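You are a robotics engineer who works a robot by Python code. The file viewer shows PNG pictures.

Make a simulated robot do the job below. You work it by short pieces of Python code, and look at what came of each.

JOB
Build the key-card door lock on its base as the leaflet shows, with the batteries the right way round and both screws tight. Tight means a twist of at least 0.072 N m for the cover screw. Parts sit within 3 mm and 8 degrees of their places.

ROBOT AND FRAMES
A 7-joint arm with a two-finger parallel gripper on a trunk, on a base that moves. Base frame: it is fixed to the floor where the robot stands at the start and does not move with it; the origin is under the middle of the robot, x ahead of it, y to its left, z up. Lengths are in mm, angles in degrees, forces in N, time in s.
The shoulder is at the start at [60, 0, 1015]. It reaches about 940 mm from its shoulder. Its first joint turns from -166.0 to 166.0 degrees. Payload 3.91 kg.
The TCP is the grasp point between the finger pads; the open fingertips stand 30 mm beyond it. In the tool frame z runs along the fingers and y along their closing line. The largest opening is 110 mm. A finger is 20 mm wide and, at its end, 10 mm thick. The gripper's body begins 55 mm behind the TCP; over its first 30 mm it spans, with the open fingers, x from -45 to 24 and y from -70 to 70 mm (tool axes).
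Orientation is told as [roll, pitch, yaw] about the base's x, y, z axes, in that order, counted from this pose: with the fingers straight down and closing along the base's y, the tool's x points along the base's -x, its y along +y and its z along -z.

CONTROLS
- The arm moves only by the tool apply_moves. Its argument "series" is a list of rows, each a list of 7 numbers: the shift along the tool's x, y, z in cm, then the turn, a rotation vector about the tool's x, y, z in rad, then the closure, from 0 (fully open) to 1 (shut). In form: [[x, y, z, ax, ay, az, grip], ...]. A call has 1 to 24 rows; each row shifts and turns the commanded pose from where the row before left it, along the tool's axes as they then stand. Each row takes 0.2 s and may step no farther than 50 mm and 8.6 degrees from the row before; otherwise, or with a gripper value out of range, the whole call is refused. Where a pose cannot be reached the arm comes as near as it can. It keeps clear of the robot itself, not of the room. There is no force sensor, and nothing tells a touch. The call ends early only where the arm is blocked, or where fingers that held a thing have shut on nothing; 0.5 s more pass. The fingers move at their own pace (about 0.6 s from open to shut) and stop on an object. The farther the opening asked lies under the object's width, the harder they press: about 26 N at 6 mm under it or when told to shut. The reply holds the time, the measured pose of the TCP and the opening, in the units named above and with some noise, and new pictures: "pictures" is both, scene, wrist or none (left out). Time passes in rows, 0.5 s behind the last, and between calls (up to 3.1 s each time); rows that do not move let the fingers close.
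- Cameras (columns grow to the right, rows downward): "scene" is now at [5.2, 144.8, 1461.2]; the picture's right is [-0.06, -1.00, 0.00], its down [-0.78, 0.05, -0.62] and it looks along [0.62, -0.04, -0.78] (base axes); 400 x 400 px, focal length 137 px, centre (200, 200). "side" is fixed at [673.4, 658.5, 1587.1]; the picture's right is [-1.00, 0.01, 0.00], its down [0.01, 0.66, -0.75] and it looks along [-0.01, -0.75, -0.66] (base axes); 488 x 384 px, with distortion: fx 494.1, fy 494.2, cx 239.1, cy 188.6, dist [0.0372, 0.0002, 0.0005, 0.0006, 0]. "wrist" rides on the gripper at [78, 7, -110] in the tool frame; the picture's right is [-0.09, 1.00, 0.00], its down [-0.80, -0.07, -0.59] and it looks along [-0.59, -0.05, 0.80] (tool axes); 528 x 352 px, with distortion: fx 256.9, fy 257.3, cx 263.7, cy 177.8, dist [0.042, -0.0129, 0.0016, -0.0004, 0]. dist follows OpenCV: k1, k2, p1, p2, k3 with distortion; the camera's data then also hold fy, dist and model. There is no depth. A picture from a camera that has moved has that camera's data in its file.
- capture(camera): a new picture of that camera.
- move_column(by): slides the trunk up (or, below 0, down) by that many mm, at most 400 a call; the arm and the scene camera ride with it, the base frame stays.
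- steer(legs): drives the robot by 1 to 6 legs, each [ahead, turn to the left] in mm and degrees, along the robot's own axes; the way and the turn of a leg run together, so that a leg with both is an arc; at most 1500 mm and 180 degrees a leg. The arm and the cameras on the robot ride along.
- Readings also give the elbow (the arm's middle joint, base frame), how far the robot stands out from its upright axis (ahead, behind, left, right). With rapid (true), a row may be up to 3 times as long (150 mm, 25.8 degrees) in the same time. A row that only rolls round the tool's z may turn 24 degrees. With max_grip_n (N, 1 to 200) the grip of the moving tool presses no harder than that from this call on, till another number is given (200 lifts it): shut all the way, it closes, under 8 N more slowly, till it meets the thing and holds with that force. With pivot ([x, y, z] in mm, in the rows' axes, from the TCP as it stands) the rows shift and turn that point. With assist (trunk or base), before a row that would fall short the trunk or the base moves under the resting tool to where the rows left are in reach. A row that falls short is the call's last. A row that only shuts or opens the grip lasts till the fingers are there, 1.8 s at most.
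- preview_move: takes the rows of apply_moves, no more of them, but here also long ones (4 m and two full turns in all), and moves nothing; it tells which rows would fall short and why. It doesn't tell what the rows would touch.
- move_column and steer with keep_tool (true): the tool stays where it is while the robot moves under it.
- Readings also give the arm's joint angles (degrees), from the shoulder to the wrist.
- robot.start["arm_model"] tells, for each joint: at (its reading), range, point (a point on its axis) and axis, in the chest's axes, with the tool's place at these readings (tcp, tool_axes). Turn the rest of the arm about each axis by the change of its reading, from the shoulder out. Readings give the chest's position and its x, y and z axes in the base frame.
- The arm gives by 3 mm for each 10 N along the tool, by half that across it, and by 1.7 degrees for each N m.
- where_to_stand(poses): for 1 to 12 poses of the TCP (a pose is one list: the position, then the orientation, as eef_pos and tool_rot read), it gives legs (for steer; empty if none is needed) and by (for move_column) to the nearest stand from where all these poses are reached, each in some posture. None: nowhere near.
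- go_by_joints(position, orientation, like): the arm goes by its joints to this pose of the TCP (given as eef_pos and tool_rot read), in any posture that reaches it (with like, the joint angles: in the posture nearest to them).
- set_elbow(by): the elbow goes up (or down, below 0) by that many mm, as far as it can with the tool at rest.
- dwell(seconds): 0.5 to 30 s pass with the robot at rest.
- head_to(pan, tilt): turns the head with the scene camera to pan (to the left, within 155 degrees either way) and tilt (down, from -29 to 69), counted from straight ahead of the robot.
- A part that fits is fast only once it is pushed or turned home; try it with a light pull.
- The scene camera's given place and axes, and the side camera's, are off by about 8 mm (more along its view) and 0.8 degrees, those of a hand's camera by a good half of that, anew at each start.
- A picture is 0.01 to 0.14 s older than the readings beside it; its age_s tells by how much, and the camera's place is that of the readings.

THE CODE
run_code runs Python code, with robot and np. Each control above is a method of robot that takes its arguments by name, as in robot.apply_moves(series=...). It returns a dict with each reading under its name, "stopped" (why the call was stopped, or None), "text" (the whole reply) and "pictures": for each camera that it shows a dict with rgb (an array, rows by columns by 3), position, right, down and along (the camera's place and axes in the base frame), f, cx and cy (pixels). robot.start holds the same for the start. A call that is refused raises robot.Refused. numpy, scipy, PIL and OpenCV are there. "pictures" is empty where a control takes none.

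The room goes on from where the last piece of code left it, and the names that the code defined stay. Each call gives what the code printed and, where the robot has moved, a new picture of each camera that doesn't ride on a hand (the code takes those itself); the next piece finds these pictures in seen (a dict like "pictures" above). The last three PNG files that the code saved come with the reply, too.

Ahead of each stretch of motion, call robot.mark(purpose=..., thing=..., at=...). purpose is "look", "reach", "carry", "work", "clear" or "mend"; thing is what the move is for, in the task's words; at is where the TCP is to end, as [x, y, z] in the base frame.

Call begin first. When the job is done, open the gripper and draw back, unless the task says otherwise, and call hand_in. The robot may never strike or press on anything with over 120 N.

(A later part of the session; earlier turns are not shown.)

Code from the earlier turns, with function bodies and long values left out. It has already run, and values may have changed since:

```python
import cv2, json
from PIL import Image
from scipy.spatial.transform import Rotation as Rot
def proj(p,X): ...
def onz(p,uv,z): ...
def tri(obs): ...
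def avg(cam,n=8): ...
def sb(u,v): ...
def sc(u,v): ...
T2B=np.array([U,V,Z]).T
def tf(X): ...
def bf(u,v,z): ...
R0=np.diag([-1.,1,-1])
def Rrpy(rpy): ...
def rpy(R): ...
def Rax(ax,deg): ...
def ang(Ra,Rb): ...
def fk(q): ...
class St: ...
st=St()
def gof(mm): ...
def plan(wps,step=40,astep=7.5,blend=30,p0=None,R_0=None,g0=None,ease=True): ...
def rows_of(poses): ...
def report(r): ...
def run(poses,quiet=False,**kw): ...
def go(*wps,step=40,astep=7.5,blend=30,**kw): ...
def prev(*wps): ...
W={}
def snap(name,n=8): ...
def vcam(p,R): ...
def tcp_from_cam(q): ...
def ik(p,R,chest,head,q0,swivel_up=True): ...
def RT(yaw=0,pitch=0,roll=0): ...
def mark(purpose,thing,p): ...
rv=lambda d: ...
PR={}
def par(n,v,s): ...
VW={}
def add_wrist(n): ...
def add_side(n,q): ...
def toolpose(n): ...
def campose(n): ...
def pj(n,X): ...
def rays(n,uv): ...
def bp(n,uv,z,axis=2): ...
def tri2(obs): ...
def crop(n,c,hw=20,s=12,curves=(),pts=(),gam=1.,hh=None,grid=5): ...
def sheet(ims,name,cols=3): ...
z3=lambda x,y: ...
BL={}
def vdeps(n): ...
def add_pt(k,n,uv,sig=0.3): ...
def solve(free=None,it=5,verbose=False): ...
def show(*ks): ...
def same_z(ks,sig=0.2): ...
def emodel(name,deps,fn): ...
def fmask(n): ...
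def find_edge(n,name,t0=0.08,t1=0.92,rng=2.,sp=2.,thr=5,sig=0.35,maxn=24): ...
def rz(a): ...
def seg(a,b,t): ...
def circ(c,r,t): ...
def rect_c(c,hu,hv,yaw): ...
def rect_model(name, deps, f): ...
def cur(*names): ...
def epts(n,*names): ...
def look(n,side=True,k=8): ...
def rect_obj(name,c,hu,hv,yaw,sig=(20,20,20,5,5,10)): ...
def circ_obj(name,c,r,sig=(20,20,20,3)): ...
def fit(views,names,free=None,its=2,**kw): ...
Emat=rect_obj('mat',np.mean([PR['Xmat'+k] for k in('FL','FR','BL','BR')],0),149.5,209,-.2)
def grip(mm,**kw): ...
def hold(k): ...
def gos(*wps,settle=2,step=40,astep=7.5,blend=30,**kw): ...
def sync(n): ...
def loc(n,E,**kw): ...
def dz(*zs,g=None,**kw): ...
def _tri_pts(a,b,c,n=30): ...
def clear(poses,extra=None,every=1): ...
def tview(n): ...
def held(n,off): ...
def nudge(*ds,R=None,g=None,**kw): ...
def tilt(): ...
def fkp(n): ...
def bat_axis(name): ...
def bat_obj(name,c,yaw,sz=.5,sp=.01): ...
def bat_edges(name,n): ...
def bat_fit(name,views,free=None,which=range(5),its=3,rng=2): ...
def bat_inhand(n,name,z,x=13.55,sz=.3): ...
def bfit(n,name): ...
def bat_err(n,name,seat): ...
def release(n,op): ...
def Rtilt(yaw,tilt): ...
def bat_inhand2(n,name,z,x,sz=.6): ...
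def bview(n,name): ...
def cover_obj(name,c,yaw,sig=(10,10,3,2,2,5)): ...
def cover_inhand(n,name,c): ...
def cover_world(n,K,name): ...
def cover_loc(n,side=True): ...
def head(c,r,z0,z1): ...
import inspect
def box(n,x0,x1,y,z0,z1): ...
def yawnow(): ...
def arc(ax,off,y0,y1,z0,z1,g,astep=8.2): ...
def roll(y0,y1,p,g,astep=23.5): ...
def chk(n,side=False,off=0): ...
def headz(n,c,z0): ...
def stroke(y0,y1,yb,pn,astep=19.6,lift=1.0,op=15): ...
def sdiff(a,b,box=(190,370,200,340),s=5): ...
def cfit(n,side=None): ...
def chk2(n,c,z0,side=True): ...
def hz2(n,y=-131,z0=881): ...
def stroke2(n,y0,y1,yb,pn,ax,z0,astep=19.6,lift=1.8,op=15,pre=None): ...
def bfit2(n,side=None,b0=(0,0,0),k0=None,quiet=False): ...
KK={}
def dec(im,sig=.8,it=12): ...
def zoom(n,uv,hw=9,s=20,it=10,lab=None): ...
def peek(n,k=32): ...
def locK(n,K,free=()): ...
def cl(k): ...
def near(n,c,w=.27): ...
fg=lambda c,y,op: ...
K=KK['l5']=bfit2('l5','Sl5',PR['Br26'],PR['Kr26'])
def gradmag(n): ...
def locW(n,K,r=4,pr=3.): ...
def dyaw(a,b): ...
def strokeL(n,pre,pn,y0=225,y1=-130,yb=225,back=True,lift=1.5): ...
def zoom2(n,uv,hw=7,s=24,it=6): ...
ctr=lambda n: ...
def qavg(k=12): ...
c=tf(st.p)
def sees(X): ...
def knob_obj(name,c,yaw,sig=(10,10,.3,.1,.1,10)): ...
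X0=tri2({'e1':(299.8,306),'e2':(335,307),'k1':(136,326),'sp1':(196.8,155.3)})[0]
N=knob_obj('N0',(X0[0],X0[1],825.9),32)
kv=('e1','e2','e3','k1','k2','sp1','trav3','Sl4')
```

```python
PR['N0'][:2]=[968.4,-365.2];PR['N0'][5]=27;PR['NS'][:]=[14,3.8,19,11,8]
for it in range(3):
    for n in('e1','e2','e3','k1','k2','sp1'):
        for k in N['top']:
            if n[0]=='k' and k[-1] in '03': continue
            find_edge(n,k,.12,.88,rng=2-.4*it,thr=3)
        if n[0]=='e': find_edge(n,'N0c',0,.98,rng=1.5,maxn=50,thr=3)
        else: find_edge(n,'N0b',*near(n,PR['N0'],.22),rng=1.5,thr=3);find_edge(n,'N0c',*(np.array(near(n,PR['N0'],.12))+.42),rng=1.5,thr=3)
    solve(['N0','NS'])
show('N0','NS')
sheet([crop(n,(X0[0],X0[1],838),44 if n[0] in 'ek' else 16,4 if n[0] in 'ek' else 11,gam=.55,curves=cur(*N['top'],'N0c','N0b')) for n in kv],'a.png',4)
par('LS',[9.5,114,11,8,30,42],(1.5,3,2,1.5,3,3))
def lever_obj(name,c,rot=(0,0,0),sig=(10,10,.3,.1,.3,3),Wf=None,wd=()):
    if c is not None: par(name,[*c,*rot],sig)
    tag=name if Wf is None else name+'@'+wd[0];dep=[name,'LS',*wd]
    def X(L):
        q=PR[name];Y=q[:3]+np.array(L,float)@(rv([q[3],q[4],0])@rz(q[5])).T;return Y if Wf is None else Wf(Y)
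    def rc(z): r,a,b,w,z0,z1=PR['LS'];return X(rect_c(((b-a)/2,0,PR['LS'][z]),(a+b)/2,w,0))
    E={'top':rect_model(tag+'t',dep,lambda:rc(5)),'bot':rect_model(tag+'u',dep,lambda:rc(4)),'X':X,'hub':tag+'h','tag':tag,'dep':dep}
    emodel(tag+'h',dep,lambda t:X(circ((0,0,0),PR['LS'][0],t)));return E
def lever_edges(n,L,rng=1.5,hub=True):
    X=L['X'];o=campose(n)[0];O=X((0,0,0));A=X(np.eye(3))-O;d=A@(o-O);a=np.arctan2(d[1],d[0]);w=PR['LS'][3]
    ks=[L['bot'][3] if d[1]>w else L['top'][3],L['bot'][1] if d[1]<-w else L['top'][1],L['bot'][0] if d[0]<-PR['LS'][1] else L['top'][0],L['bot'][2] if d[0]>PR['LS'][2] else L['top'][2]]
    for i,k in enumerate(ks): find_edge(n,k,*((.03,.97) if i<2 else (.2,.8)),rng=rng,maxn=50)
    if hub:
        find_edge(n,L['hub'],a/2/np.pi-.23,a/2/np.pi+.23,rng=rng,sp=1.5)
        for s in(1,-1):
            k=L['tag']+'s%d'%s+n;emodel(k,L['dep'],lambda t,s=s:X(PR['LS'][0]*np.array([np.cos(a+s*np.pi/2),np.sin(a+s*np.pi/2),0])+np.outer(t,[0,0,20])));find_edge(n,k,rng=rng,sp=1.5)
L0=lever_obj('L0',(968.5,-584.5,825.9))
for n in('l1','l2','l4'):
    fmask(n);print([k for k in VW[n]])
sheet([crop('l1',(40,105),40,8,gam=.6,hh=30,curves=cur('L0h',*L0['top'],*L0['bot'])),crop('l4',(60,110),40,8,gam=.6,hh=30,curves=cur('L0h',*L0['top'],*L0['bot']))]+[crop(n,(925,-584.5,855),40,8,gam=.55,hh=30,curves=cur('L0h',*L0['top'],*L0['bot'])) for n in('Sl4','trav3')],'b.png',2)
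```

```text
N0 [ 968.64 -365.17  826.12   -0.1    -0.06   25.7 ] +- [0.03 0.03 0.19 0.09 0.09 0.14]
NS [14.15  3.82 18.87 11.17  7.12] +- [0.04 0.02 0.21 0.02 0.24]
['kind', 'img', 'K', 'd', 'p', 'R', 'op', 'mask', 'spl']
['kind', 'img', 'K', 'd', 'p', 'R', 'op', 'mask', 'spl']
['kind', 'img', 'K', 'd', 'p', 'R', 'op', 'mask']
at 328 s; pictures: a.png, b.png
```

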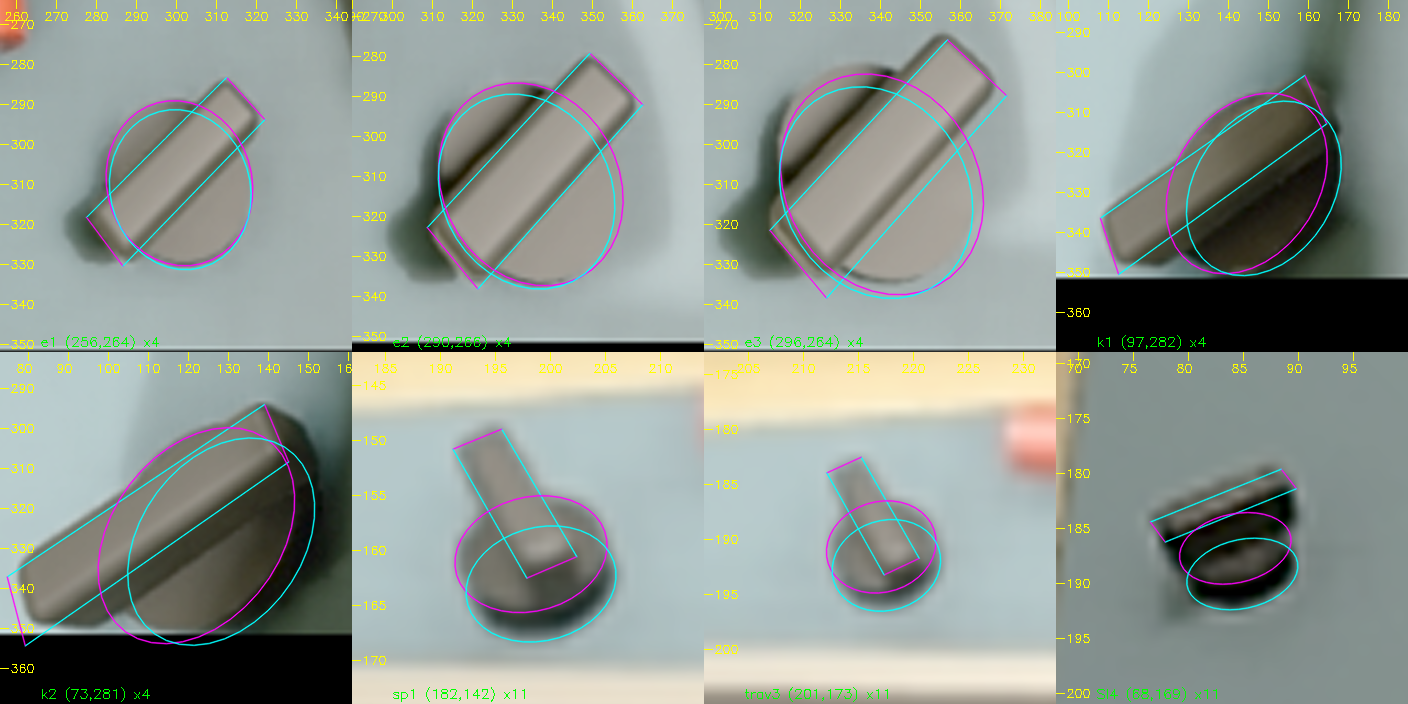

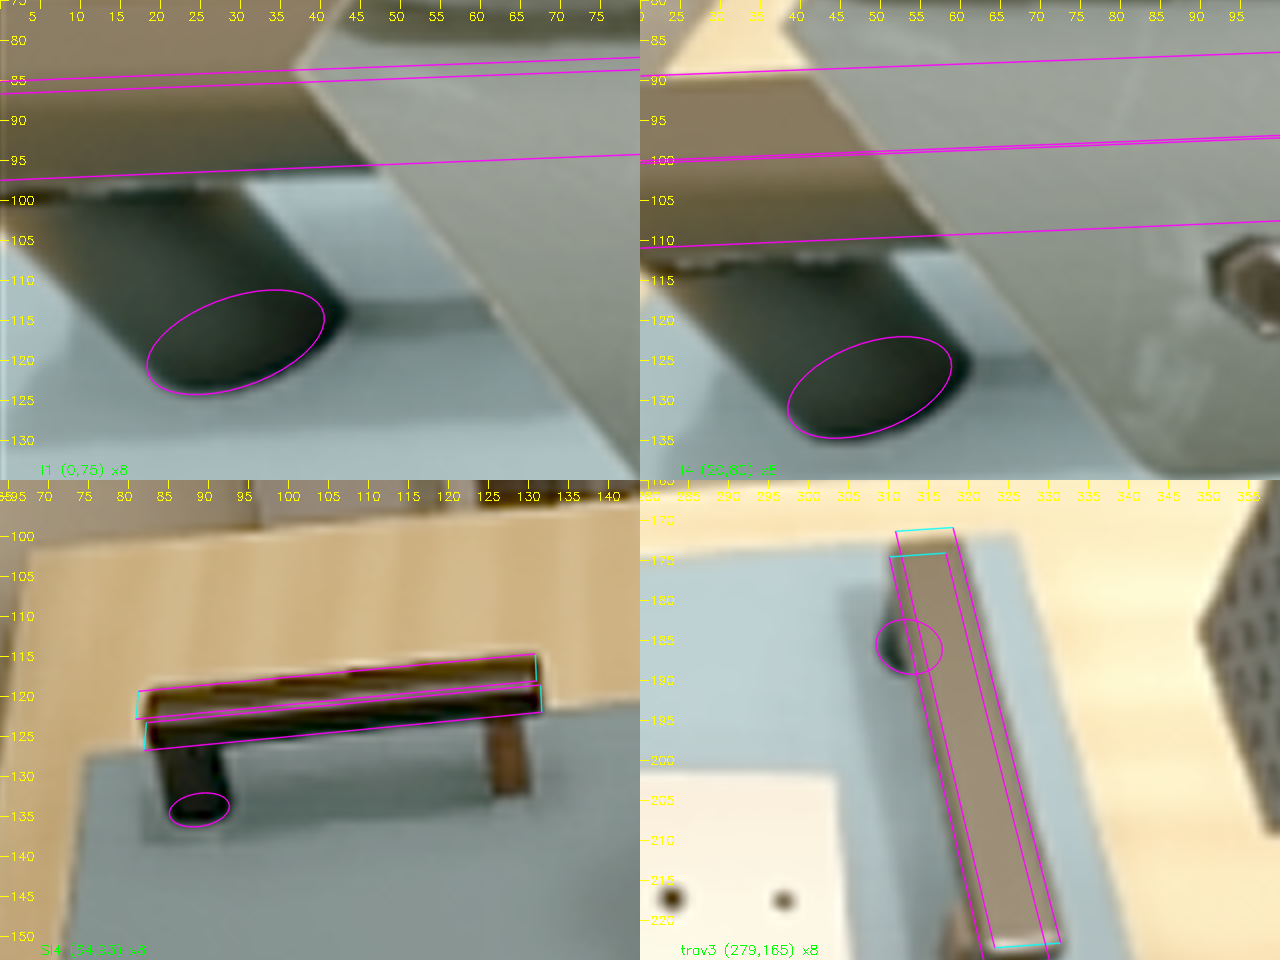

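```python
for n in('l1','l2','l4'):
    cv2.fillPoly(VW[n]['mask'],[np.array([(3,66),(27,66),(37,76),(33,84),(76,142),(76,160),(3,160)])],1)
PR['L0'][0]=967.5;PR['LS'][:]=[10,113.5,10,8.5,29.5,42]
lv=('l1','l2','l4','Sl4','trav3','sp1','trav2')
for it in range(3):
    for n in lv: lever_edges(n,L0,2-.4*it)
    solve(['L0','LS'])
show('L0','LS')
sheet([crop('l1',(40,105),40,8,gam=.6,hh=30,curves=cur('L0h',*L0['top'],*L0['bot'])),crop('l4',(60,110),40,8,gam=.6,hh=30,curves=cur('L0h',*L0['top'],*L0['bot']))]+[crop(n,(925,-584.5,855),40,8,gam=.55,hh=30,curves=cur('L0h',*L0['top'],*L0['bot'])) for n in('Sl4','sp1')],'b.png',2)
Rl=RT(0,-8);print(T2B.T@Rl[:,2])
gl=np.array([957,-584.4,862.])   # grip point on the bar
tcpL=gl-(T2B.T@Rl[:,2])*22;print(tcpL)
ps=plan([(bf(616,74,925),None,None,15),(bf(760,-60,975),RT(-12,-3),34),(bf(900,-480,965),Rl,34),(bf(tcpL[0],tcpL[1],945),Rl,34),(bf(tcpL[0],tcpL[1],915),Rl,34,15)],step=44,blend=80)
print(len(ps));o=clear(ps);print(o[:,:3].round().T);prev((bf(*tcpL),Rl))
```

```text
L0 [ 967.45 -584.9   825.8    -0.02    0.42   -0.16] +- [0.12 0.13 0.12 0.1  0.17 0.12]
LS [ 10.31 113.61   9.03   9.99  29.11  40.58] +- [0.05 0.37 0.24 0.09 0.14 0.15]
[ 0.14 -0.   -0.99]
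[ 953.94 -584.4   883.79]
22
min clearance hand/wrist/arm [ 74. 115.  89.] ik err 0.0 q end [ 20.  72.  -0.  46.   3.  55. -21.] q7 -21.0 71.0 q6min 36.0 q4min 46.0
[[255. 246. 222. 203. 182. 159. 140. 126. 101.  76.  74.  87.  99. 111. 124. 137. 152. 170. 189. 198. 200. 201.]
 [276. 267. 239. 215. 194. 175. 155. 137. 121. 115. 120. 132. 144. 156. 168. 181. 195. 213. 231. 238. 236. 235.]
 [252. 248. 227. 208. 192. 177. 161. 146. 132. 126. 127. 133. 139. 143. 146. 148. 146. 138. 121. 103.  94.  89.]]
every row is in reach
at 328 s; pictures: scene, side, b.png
```

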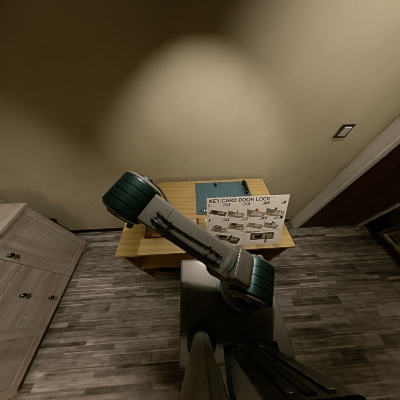

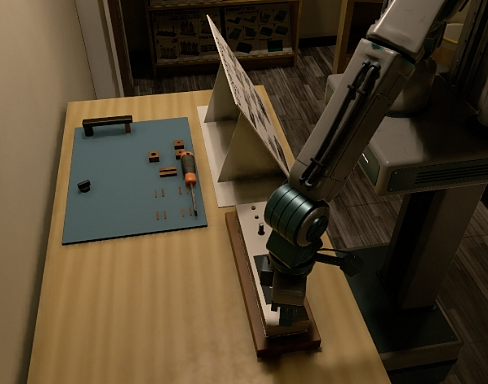

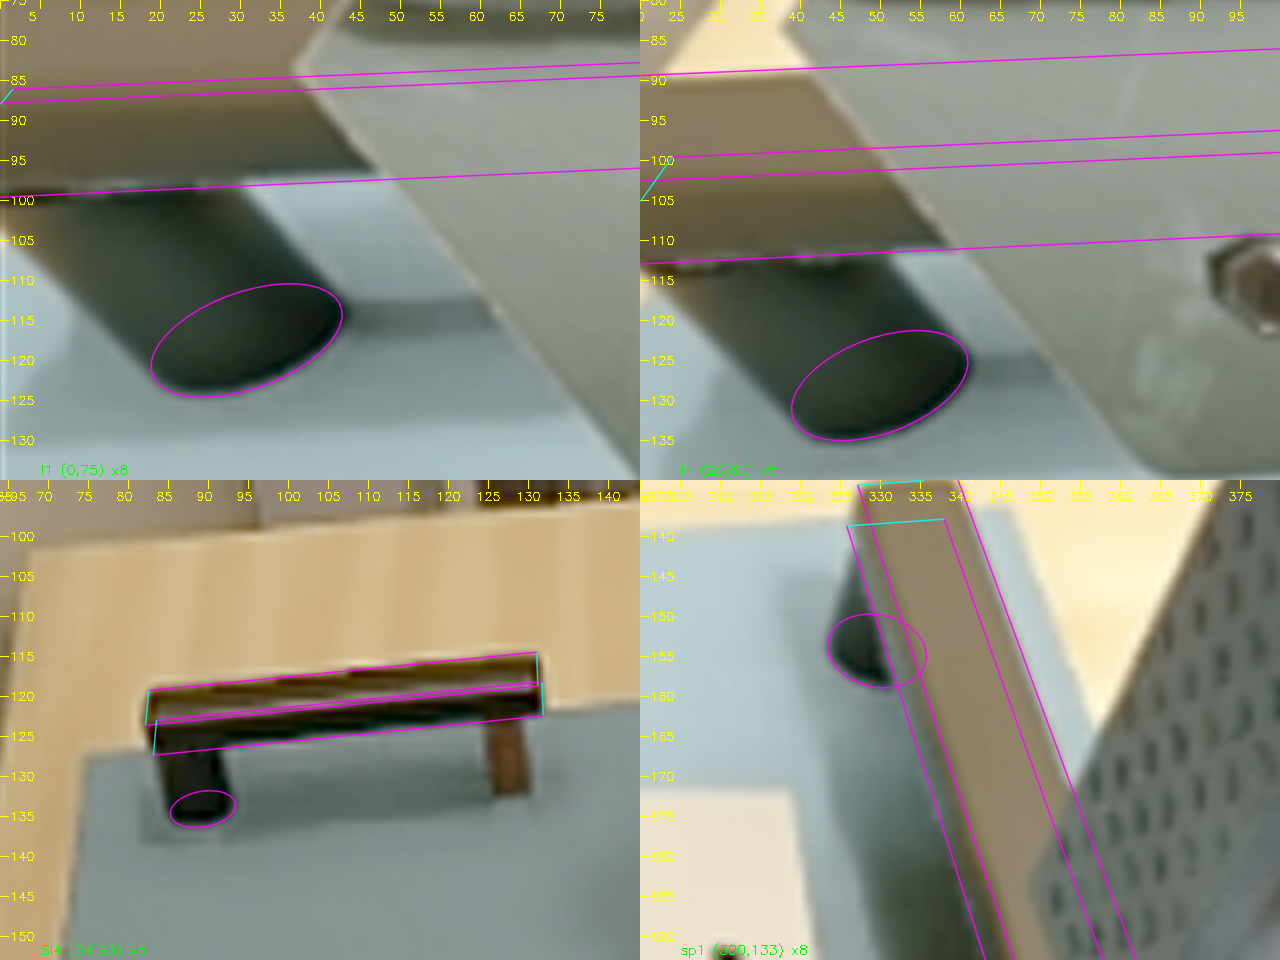

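```python
gl=np.array([953.3,-584.9,860.7]);tcpL=gl-(T2B.T@Rl[:,2])*22
ps=plan([(bf(616,74,925),None,None,15),(bf(760,-60,970),RT(-12,-3),36),(bf(938,-535,945),Rl,36)],step=44,blend=80)
o=clear(ps,every=2)
mark('reach','lever',bf(*tcpL));run(ps)
loc('v1',Emat)
gos((bf(tcpL[0]-1,tcpL[1]+3,935),None,None),(bf(tcpL[0],tcpL[1],912),None,None,12),settle=1,step=25,blend=20)
p=loc('v2',Emat)
sheet([crop(n,(935,-585,855),90,4,gam=.7,hh=100,curves=cur('L0h',*L0['top'],*L0['bot'])) for n in('v1','v2')],'a.png',2)
```

```text
min clearance hand/wrist/arm [ 79. 125. 124.] ik err 0.0 q end [ 16.  63.  -0.  60.   3.  49. -18.] q7 -18.0 71.0 q6min 36.0 q4min 60.0
t 332.7 uvz [ 939.51 -530.2   944.9 ] err [ 1.51  4.8  -0.1 ] rot [0.4, -7.9, 10.8] aerr 0.95 open 36.3 q [10.1, 63.5, -12.5, 59.7, 17.7, 51.1, -25.9] elb [ 617. -419. 1302.] chest [ 206.6  -350.91 1164.7 ]  
v1 pose [ 940.22 -530.7   944.73] cmd [ 938. -535.  945.] diff [ 2.22  4.3  -0.27] rpy [ 0.39 -7.85  0.71] op 36.3
  vis [ 940.5  -530.91  945.03] vs cmd [2.5  4.09 0.03] rpy [ 0.42 -7.87  0.65] +- [0.33 0.26 0.39]
t 334.1 uvz [ 953.55 -581.82  911.3 ] err [ 3.32  3.08 -0.7 ] rot [0.4, -7.9, 10.7] aerr 0.86 open 36.3 q [15.2, 72.3, -11.9, 46.6, 17.4, 55.2, -27.8] elb [ 624. -453. 1247.] chest [ 206.69 -351.02 1164.7 ]  
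v2 pose [ 954.32 -581.75  911.18] cmd [ 950.24 -584.9   912.  ] diff [ 4.08  3.15 -0.82] rpy [ 0.46 -7.92  0.65] op 36.3
  vis [ 954.18 -581.71  911.07] vs cmd [ 3.94  3.19 -0.93] rpy [ 0.46 -7.91  0.64] +- [0.35 0.18 0.4 ]
at 334 s; pictures: scene, side, a.png
```

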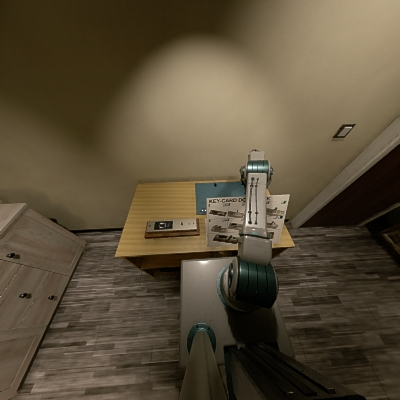

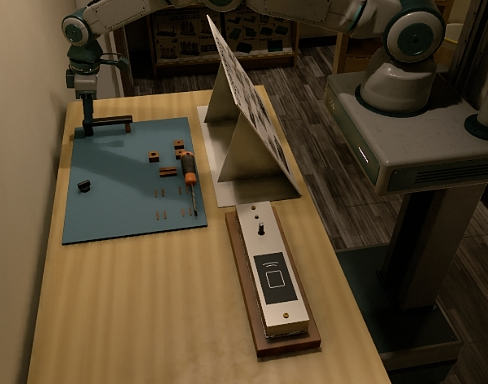

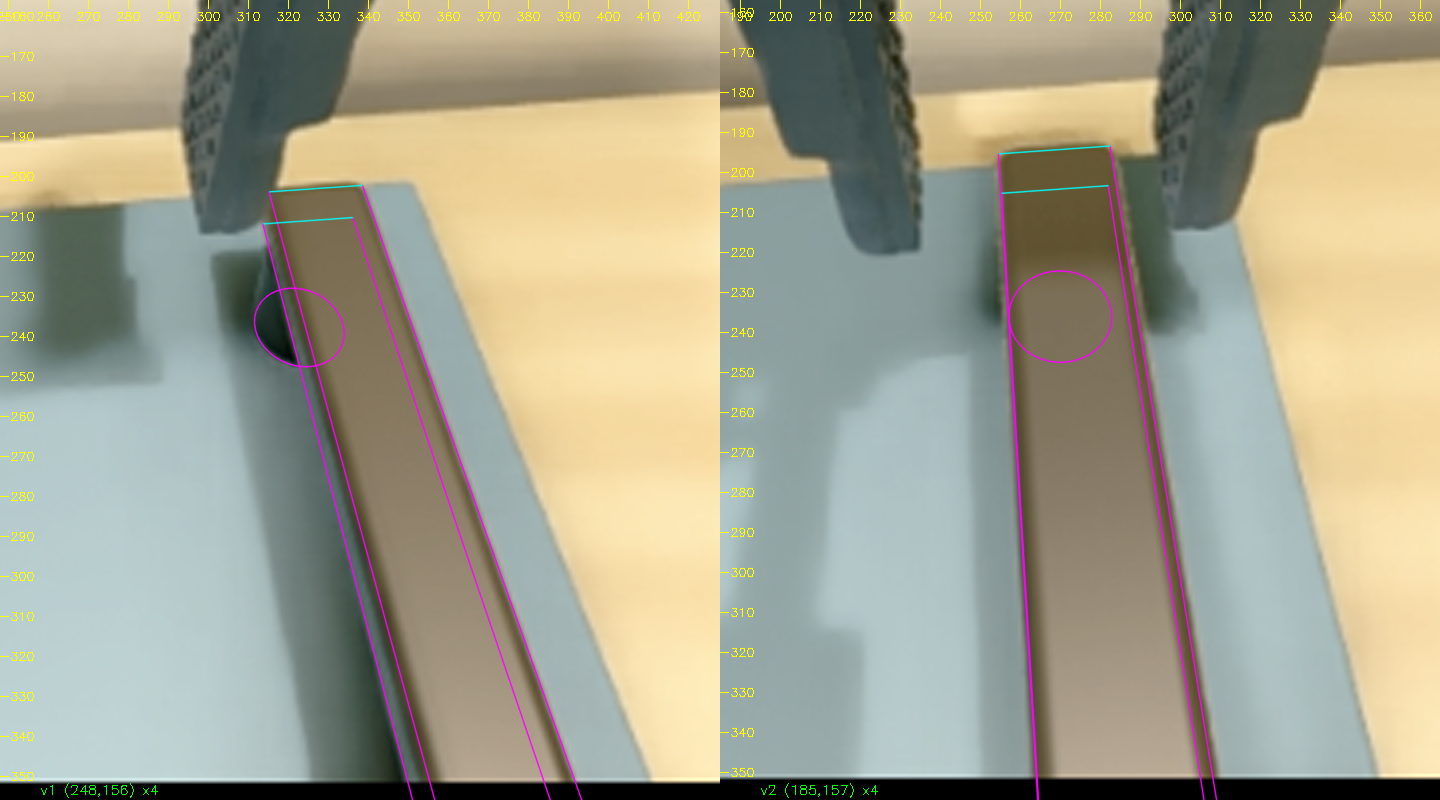

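```python
for it in range(3):
    lever_edges('v1',L0,1.5);lever_edges('v2',L0,1.5,hub=False)
    BL.pop(('v1','L0s1v1'),None);BL.pop(('v1','L0s-1v1'),None);find_edge('v1','L0h',.24,.42,rng=1.2,sp=1)
    solve(['L0','LS']+[a+n for n in('v1','v2','l1','l2','l4') for a in('dp_','dr_')])
show('L0','LS');p,R=toolpose('v2');print(p,rpy(R))
gl=L0['X']((-14,0,35));tcpL=gl-(T2B.T@Rl[:,2])*22;d=tcpL-p;print(tcpL,d)
Rl2=RT(-.6,-8,-.3)
nudge((d[0]*.7,d[1]*.7,d[2]*.3),(d[0]*.3,d[1]*.3,d[2]*.35),(0,0,d[2]*.25),(0,0,d[2]*.1),(0,0,0),R=Rl2,g=30)
look('v3');tilt()
for it in range(2):
    lever_edges('v3',L0,3-1.5*it,hub=False);fit(['v3'],Emat,free=['dp_v3','dr_v3'],its=1)
p,R=toolpose('v3');print(p-tcpL,rpy(R))
sheet([crop('v1',(965,-585,845),30,12,gam=.6,curves=cur('L0h',*L0['top'],*L0['bot'])),crop('v3',(935,-585,855),90,4,gam=.7,hh=90,curves=cur(*L0['top']))],'a.png',2)
```

```text
L0 [ 967.67 -585.    825.96   -0.08    0.34   -0.22] +- [0.16 0.1  0.17 0.09 0.15 0.07]
LS [ 10.58 113.88  10.11  10.3   29.39  40.17] +- [0.04 0.36 0.18 0.03 0.12 0.13]
[ 954.45 -581.68  910.63] [ 0.41 -7.96  0.63]
[ 950.82 -584.89  882.82] [ -3.64  -3.21 -27.8 ]
t 335.2 uvz [ 951.24 -584.56  882.9 ] err [ 4.64  3.55 -1.3 ] rot [-0.1, -7.8, 10.2] aerr 0.87 open 30.3 q [15.4, 74.9, -11.9, 45.8, 17.3, 53.2, -27.4] elb [ 629. -456. 1230.] chest [ 206.69 -351.02 1164.7 ]  
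v3 pose [ 952.14 -584.48  882.61] cmd [ 946.6  -588.11  884.2 ] diff [ 5.54  3.63 -1.59] rpy [-0.07 -7.86  0.13] op 30.3
  tilt [ 1. -0.]
[ 2.24  0.16 -0.61] [-0.14 -7.95  0.2 ]
at 335 s; pictures: scene, side, a.png
```

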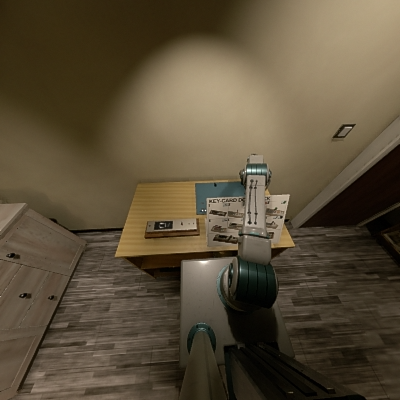

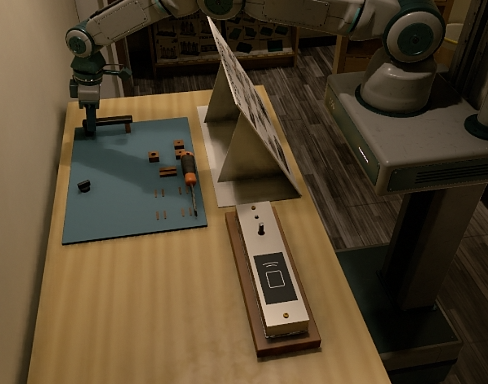

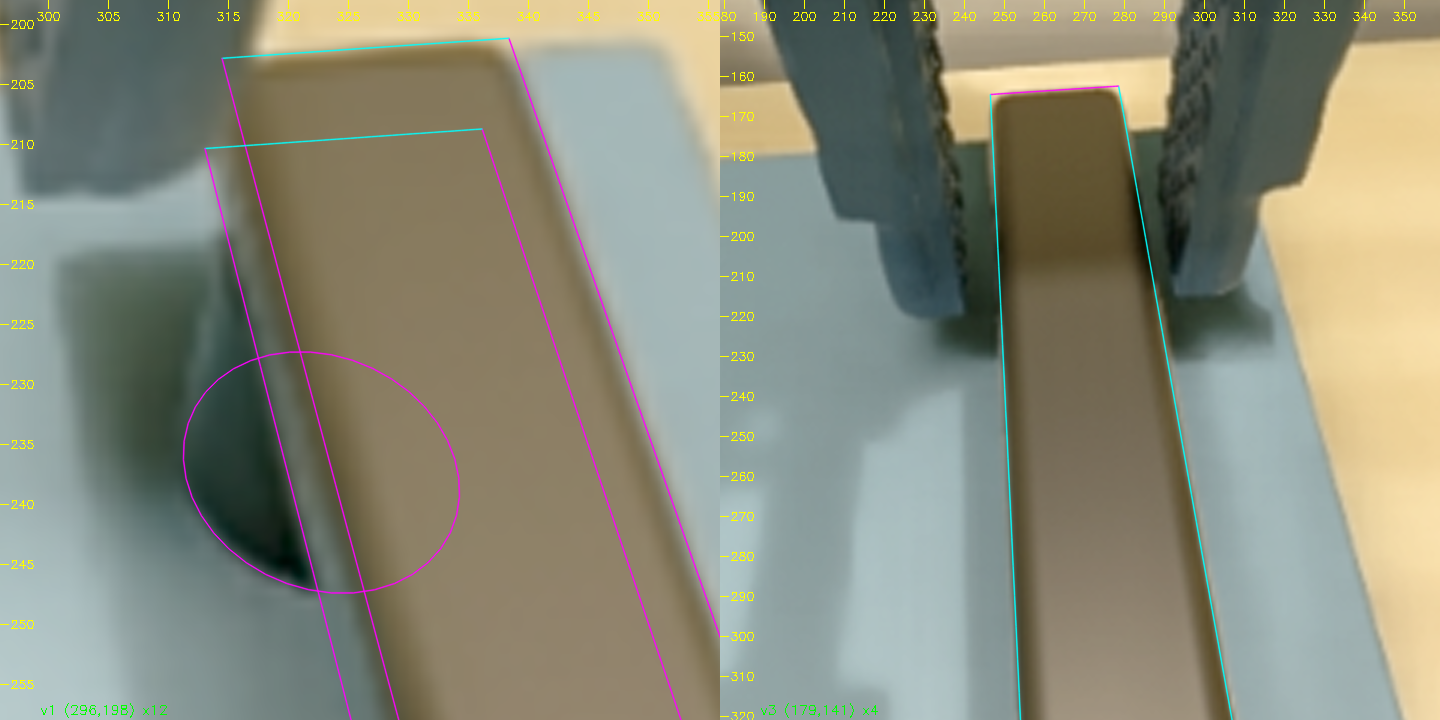

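```python
run([(st.p,st.R,1.),(st.p,st.R,1.)]);look('v4');tview('v4')
for it in range(2):
    lever_edges('v4',L0,3-1.5*it,hub=False);fit(['v4'],Emat,free=['dp_v4','dr_v4'],its=1)
p,R=toolpose('v4');H=R@R0;O=L0['X']((0,0,0));A=(L0['X'](np.eye(3))-O).T
oh=H.T@(O-p);Ah=H.T@A;rvh=np.degrees(Rot.from_matrix(Ah).as_rotvec());print('in hand',oh,rvh)
LT4=lever_obj('LT4',oh,rvh,sig=(1,1,.3,.1,.2,1))
for it in range(2): lever_edges('Tv4',LT4,1.5,hub=False);solve(['LT4'])
show('LT4')
mark('carry','lever',bf(599,-114,935))
nudge((0,0,5),(0,0,12),(-3,2,18),(-10,10,22));look('v5');tview('v5');tilt()
LT5=lever_obj('LT5',PR['LT4'][:3],PR['LT4'][3:],sig=(1,1,.5,.1,2,1))
for it in range(2): lever_edges('Tv5',LT5,1.5,hub=False);solve(['LT5'])
show('LT5')
def Wof(n): return lambda Y:toolpose(n)[0]+Y@(toolpose(n)[1]@R0).T
LW=lever_obj('LT4',None,Wf=Wof('v5'),wd=('dp_v5','dr_v5'))
sheet([crop('Tv5',(270,240),90,4,gam=.7,hh=90,curves=cur(*LT4['top'])),crop('Sv5',LW['X']((-45,0,25)),36,10,gam=.55,curves=cur(LW['hub'],*LW['top'],*LW['bot']))],'a.png',2)
```

```text
t 336.0 uvz [ 951.44 -584.6   883.  ] err [ 4.84  3.52 -1.2 ] rot [-0.1, -7.8, 10.2] aerr 0.87 open 21.0 q [15.4, 75.0, -11.9, 45.6, 17.3, 53.3, -27.3] elb [ 629. -456. 1230.] chest [ 206.59 -351.01 1164.7 ]  
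v4 pose [ 952.37 -584.48  882.68] cmd [ 946.6  -588.11  884.2 ] diff [ 5.77  3.64 -1.52] rpy [-0.07 -7.85  0.13] op 21.0
in hand [  6.4    0.18 -57.54] [ 0.04  8.25 -0.29]
LT4 [  5.97   0.29 -57.2    0.04   8.48  -0.19] +- [0.19 0.11 0.23 0.1  0.17 0.08]
t 337.3 uvz [ 938.09 -573.92  940.4 ] err [ 4.49  2.2  -0.8 ] rot [-0.1, -7.9, 10.2] aerr 0.86 open 21.0 q [13.2, 65.9, -13.9, 55.6, 19.0, 52.9, -28.7] elb [ 619. -439. 1287.] chest [ 206.87 -351.16 1164.4 ]  
v5 pose [ 938.77 -573.61  940.16] cmd [ 933.6  -576.11  941.2 ] diff [ 5.16  2.5  -1.04] rpy [-0.08 -7.94  0.22] op 21.0
  tilt [ 4. -2.]
LT5 [  5.62   0.26 -57.18   0.04   9.15  -0.25] +- [0.24 0.11 0.43 0.1  0.4  0.08]
at 337 s; pictures: scene, side, a.png
```

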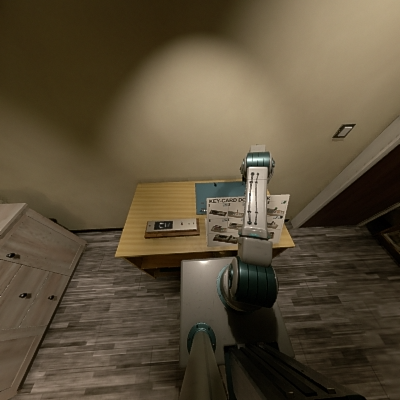

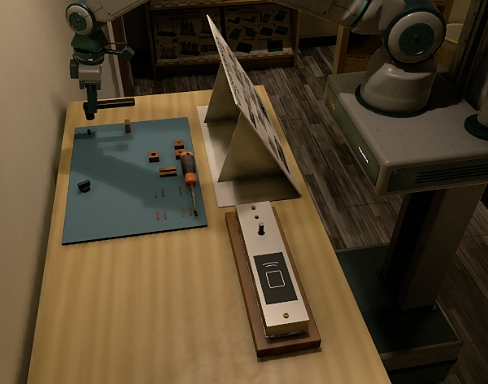

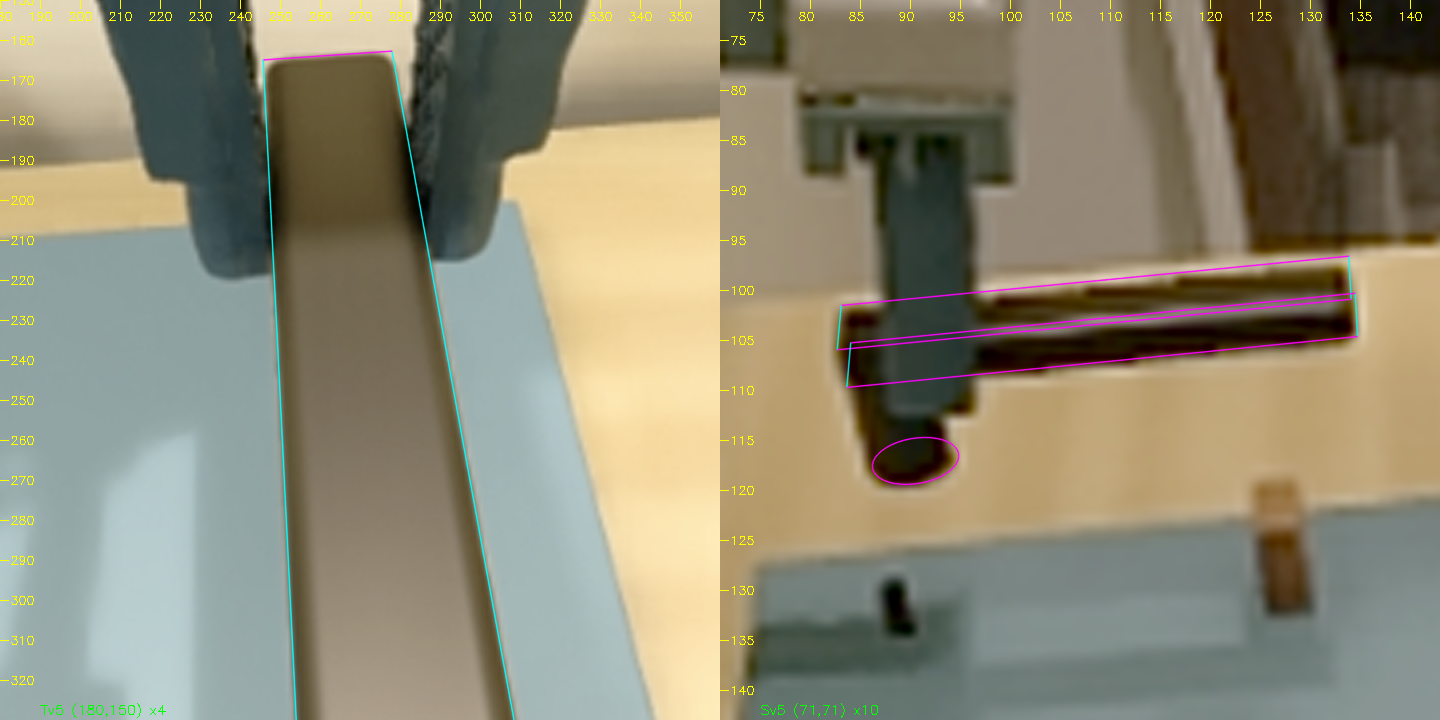

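```python
ex=np.concatenate(cur(*LT4['top'],*LT4['bot'],LT4['hub']))@R0.T
ps=plan([(bf(795,-185,972),RT(0,-8.5),None),(bf(632,-138,970),RT(0,-8.5),None)],step=40,blend=70)
o=clear(ps,extra=ex[::5]);assert o[:,:3].min()>15
run(ps)
look('v6');tview('v6')
def lmask(n,L):
    t='T'+n;P=np.concatenate(cur(*L['top'],*L['bot']));o,R=campose(t);P=P[P[:,0]>-88]
    m=fmask(n).copy();VW[t]['mask']=m.copy();h=np.zeros_like(m);cv2.fillConvexPoly(h,cv2.convexHull(pj(t,P).round().astype(np.int32)),1);VW[n]['mask']=m*(1-cv2.dilate(h,np.ones((7,7),np.uint8)))
lmask('v6',LT4)
K=KK['v6']=bfit2('v6','Sv6',(-.6,-.7,.25),PR['Kl5'])
LT6=lever_obj('LT6',PR['LT4'][:3],PR['LT4'][3:],sig=(1,1,.5,.1,2,1))
for it in range(2): lever_edges('Tv6',LT6,1.5,hub=False);solve(['LT6'])
show('LT6')
LW=lever_obj('LT6',None,Wf=Wof('v6'),wd=('dp_v6','dr_v6'))
sp=K['Xb']([614.2,-113.2,901.4]);print(sp);Esp=rect_obj('sp9',sp,4,4,0,sig=(2,2,.2,.3,.3,3))
sheet([crop('v6',sp,36,10,gam=.7,curves=cur(*Esp,*K['big'])),crop('Sv6',LW['X']((-45,0,5)),45,8,gam=.55,curves=cur(LW['hub'],*LW['top'],*LW['bot'],*Esp))],'a.png',2)
Image.fromarray(cv2.resize(VW['v6']['img'],None,fx=2,fy=2,interpolation=cv2.INTER_CUBIC)).save('b.png')
```

```text
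min clearance hand/wrist/arm [38. 53. 84.] ik err 0.0 q end [-32.  30.  -0. 127. -15.  17.  47.] q7 -19.0 47.0 q6min 17.0 q4min 62.0
t 340.9 uvz [ 632.88 -136.68  973.4 ] err [0.88 1.32 3.4 ] rot [0.5, -8.5, 10.5] aerr 0.76 open 21.0 q [-48.9, 30.8, -19.7, 126.4, 19.5, 17.8, 13.8] elb [ 428. -188. 1473.] chest [ 206.27 -349.33 1165.8 ]  
v6 pose [ 633.42 -136.4   972.38] cmd [ 632. -138.  970.] diff [1.42 1.6  2.38] rpy [ 0.44 -8.52  0.52] op 21.0
v6 base [-0.06 -0.58  0.14] holes(base frame) [ 612.74 -185.38  613.19   76.62] tips [ 637.9  -135.35  940.85]
LT6 [  5.48   0.27 -57.03   0.04   9.18  -0.24] +- [0.24 0.11 0.43 0.1  0.41 0.08]
[ 614.28 -113.78  901.4 ]
at 341 s; pictures: scene, side, a.png, b.png
```

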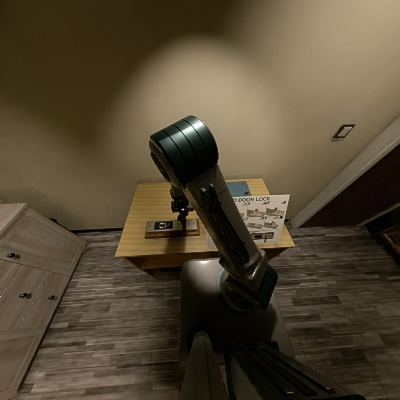

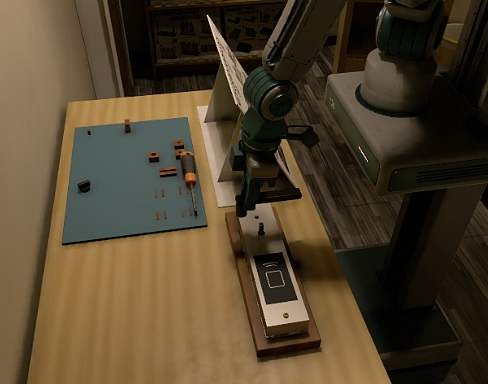

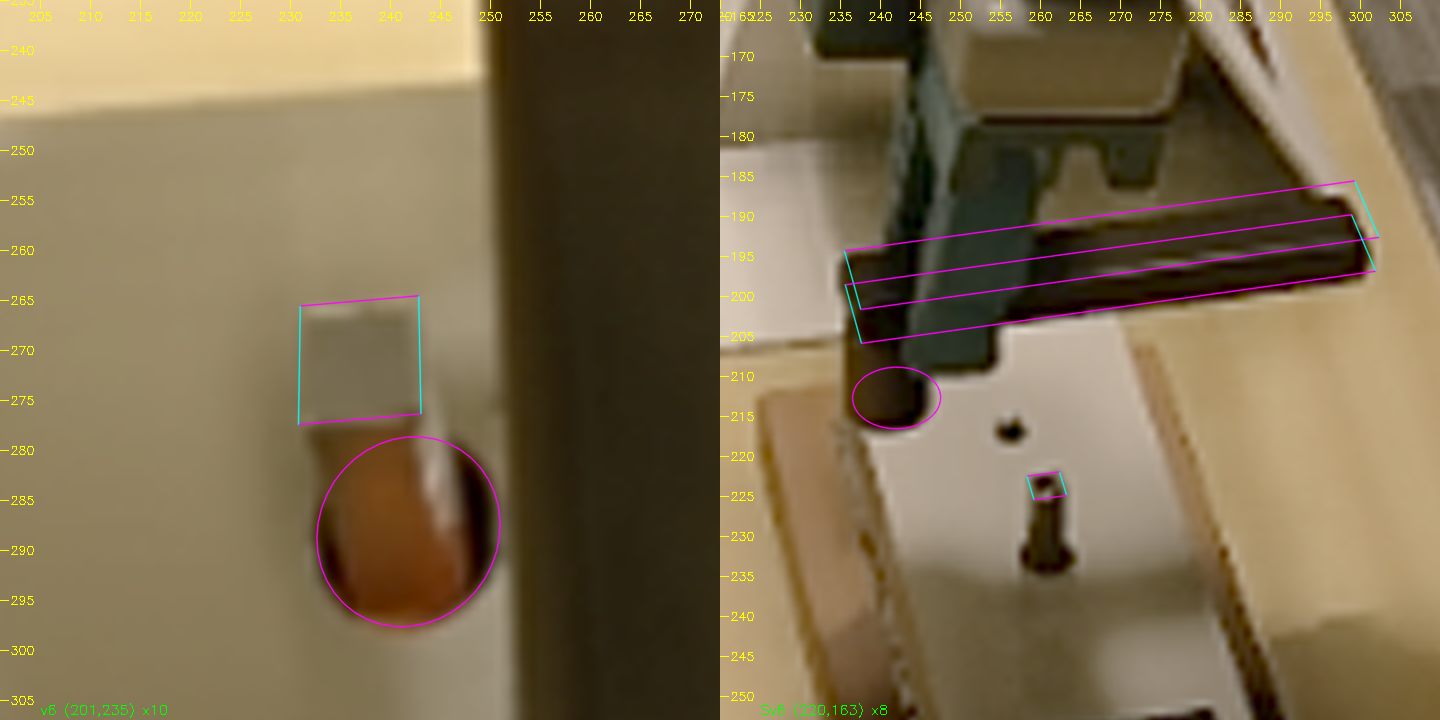

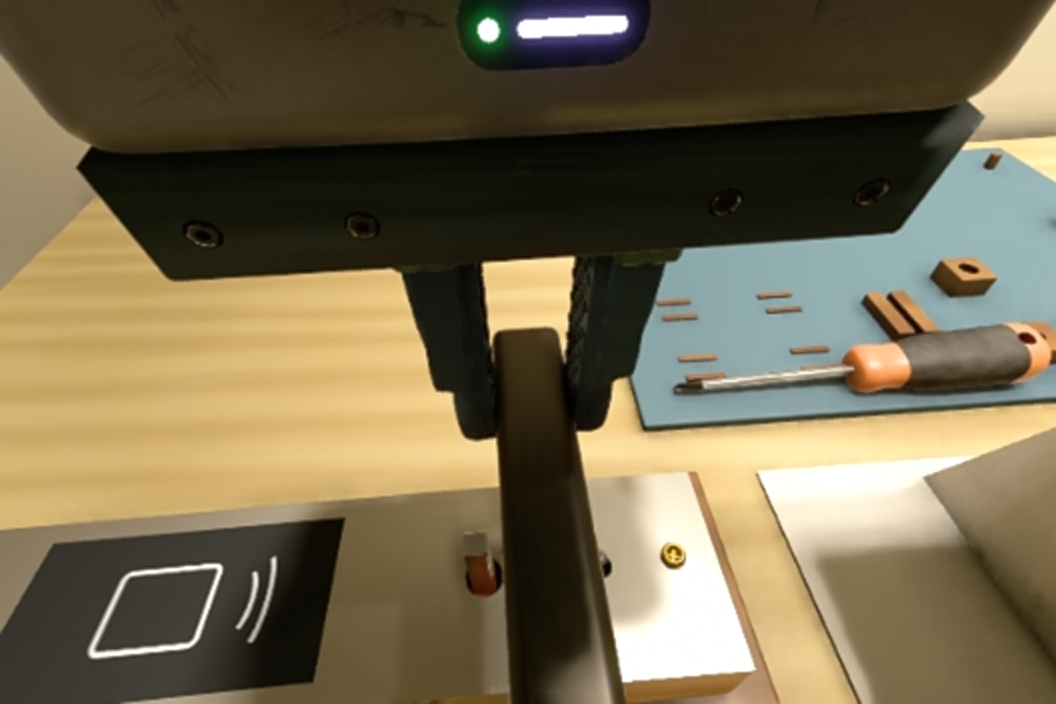

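```python
fit(['v6'],Esp,free=['sp9'],rng=1.8,t0=.15,t1=.85,sp=1,thr=2,its=3);show('sp9')
def lfit(n,name,prev_):
    Lh=lever_obj(name,PR[prev_][:3],PR[prev_][3:],sig=(1.5,1,.7,.1,2,1));Lw=lever_obj(name,None,Wf=Wof(n),wd=('dp_'+n,'dr_'+n))
    for it in range(3):
        lever_edges('T'+n,Lh,1.5,hub=False);lever_edges('S'+n,Lw,1.8)
        for k in (Lw['top'][1],Lw['bot'][3]): find_edge('S'+n,k,*((.03,.6) if k==Lw['top'][1] else (.35,.97)),rng=1.8,maxn=30)
        solve([name])
    show(name);O=Lw['X']((0,0,0));A=(Lw['X'](np.eye(3))-O).T;print('hub',O,'rot',np.degrees(Rot.from_matrix(A).as_rotvec()),'tcp',toolpose(n)[0],'cmd',tf(st.p));return Lh,Lw,O
LT6,LW,O=lfit('v6','LT6','LT4')
d=np.array([*PR['sp9'][:2],907])-O;print(d)
Rl3=RT(0,-PR['LT6'][4],-.1)
gos((st.p+bf(d[0]*.85,d[1]*.85,d[2]*.3),Rl3,None),(st.p+bf(*d),Rl3,None,6),settle=1,step=18,blend=5)
look('v7');tview('v7');lmask('v7',LT6);locW('v7',K,r=2,pr=1);LT7,LW,O=lfit('v7','LT7','LT6')
sheet([crop('Sv7',PR['sp9'][:3],20,18,gam=.55),crop('Sv7',LW['X']((-45,0,5)),45,8,gam=.55,curves=cur(LW['hub'],*LW['top'],*LW['bot'],*Esp))],'a.png',2)
```

```text
sp9 [ 613.63 -113.96  901.39    3.78    3.86    0.21] +- [0.11 0.07 0.2  0.06 0.07 1.41]
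LT6 [  7.13   0.   -58.68   0.03   8.56  -0.37] +- [0.12 0.12 0.2  0.1  0.21 0.09]
hub [ 648.91 -135.05  915.  ] rot [0.43 0.19 0.23] tcp [ 633.31 -135.62  972.02] cmd [ 632. -138.  970.]
[-35.28  21.1   -8.  ]
t 342.2 uvz [ 598.63 -117.84  963.  ] err [ 1.91 -0.94  1.  ] rot [0.5, -8.4, 10.4] aerr 0.79 open 21.0 q [-54.3, 30.8, -19.6, 129.8, 20.6, 14.8, 17.9] elb [ 409. -173. 1474.] chest [ 206.47 -349.36 1165.8 ]  
v7 pose [ 598.51 -117.89  962.64] cmd [ 596.72 -116.9   962.  ] diff [ 1.79 -0.98  0.64] rpy [ 0.42 -8.41  0.45] op 21.0
  v7 tips (lock frame) [ 601.62 -116.73  931.16] reading-vision [ 1.64 -0.95  0.34] dyaw -0.09
LT7 [  7.53  -0.08 -59.41   0.02   8.96  -0.34] +- [0.12 0.12 0.21 0.1  0.2  0.08]
hub [ 613.27 -116.58  904.7 ] rot [0.33 0.3  0.09] tcp [ 596.87 -116.93  962.3 ] cmd [ 596.72 -116.9   962.  ]
at 342 s; pictures: scene, side, a.png
```

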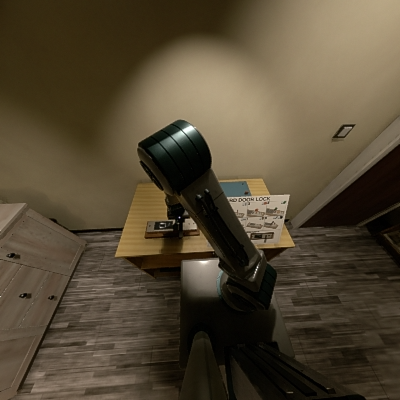

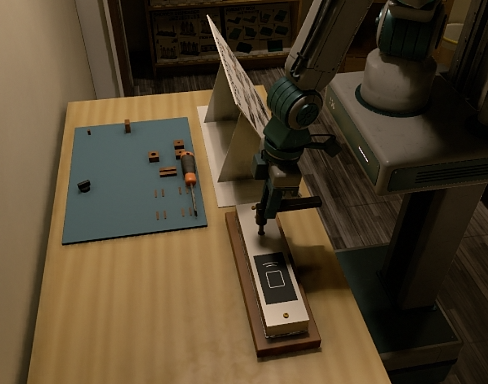

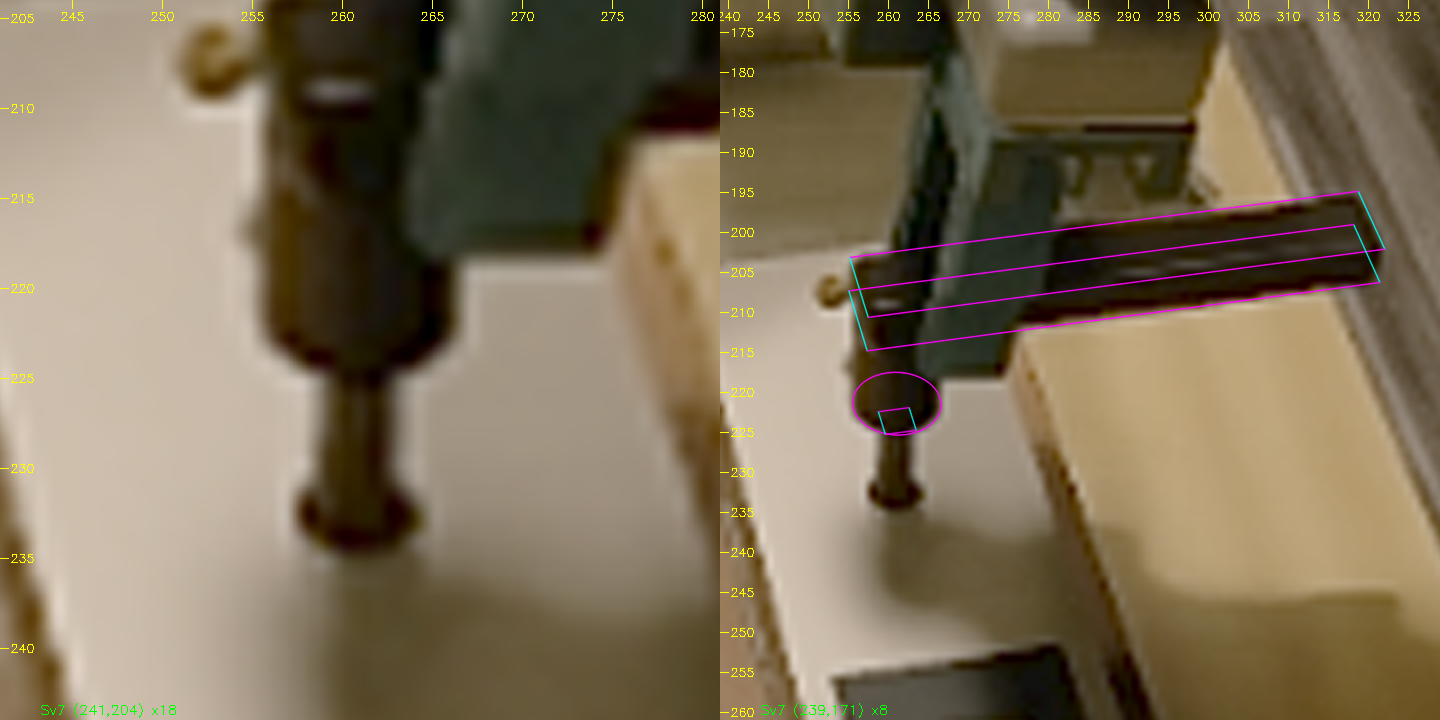

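```python
nudge((.5,2.6,-1.2),(0,0,-.6),(0,0,0))
def lchk(n,prev_):
    look(n);tview(n);tilt();lmask(n,LT6);locW(n,K,r=2,pr=1);return lfit(n,'LT'+n,prev_)
Lh,LW,O=lchk('v8','LT6')
sheet([crop('Sv8',PR['sp9'][:3],20,18,gam=.55),crop('Sv8',LW['X']((-45,0,5)),45,8,gam=.55,curves=cur(LW['hub'],*LW['top'],*LW['bot'],*Esp))],'a.png',2)
```

```text
t 342.9 uvz [ 598.14 -115.42  960.4 ] err [ 0.92 -1.12  0.2 ] rot [0.5, -8.5, 10.4] aerr 0.77 open 21.0 q [-54.3, 31.1, -19.5, 129.5, 20.7, 14.8, 18.1] elb [ 407. -172. 1475.] chest [ 206.45 -349.46 1165.8 ]  
v8 pose [ 598.39 -115.09  960.09] cmd [ 597.22 -114.3   960.2 ] diff [ 1.16 -0.78 -0.11] rpy [ 0.45 -8.46  0.44] op 21.0
  tilt [0. 1.]
  v8 tips (lock frame) [ 602.11 -114.82  929.42] reading-vision [ 1.    0.02 -0.48] dyaw 0.01
LTv8 [  7.45  -0.04 -59.3    0.03   8.86  -0.32] +- [0.12 0.12 0.21 0.1  0.2  0.08]
hub [ 613.64 -114.55  903.05] rot [0.48 0.24 0.2 ] tcp [ 597.38 -115.11  960.56] cmd [ 597.22 -114.3   960.2 ]
at 343 s; pictures: scene, side, a.png
```

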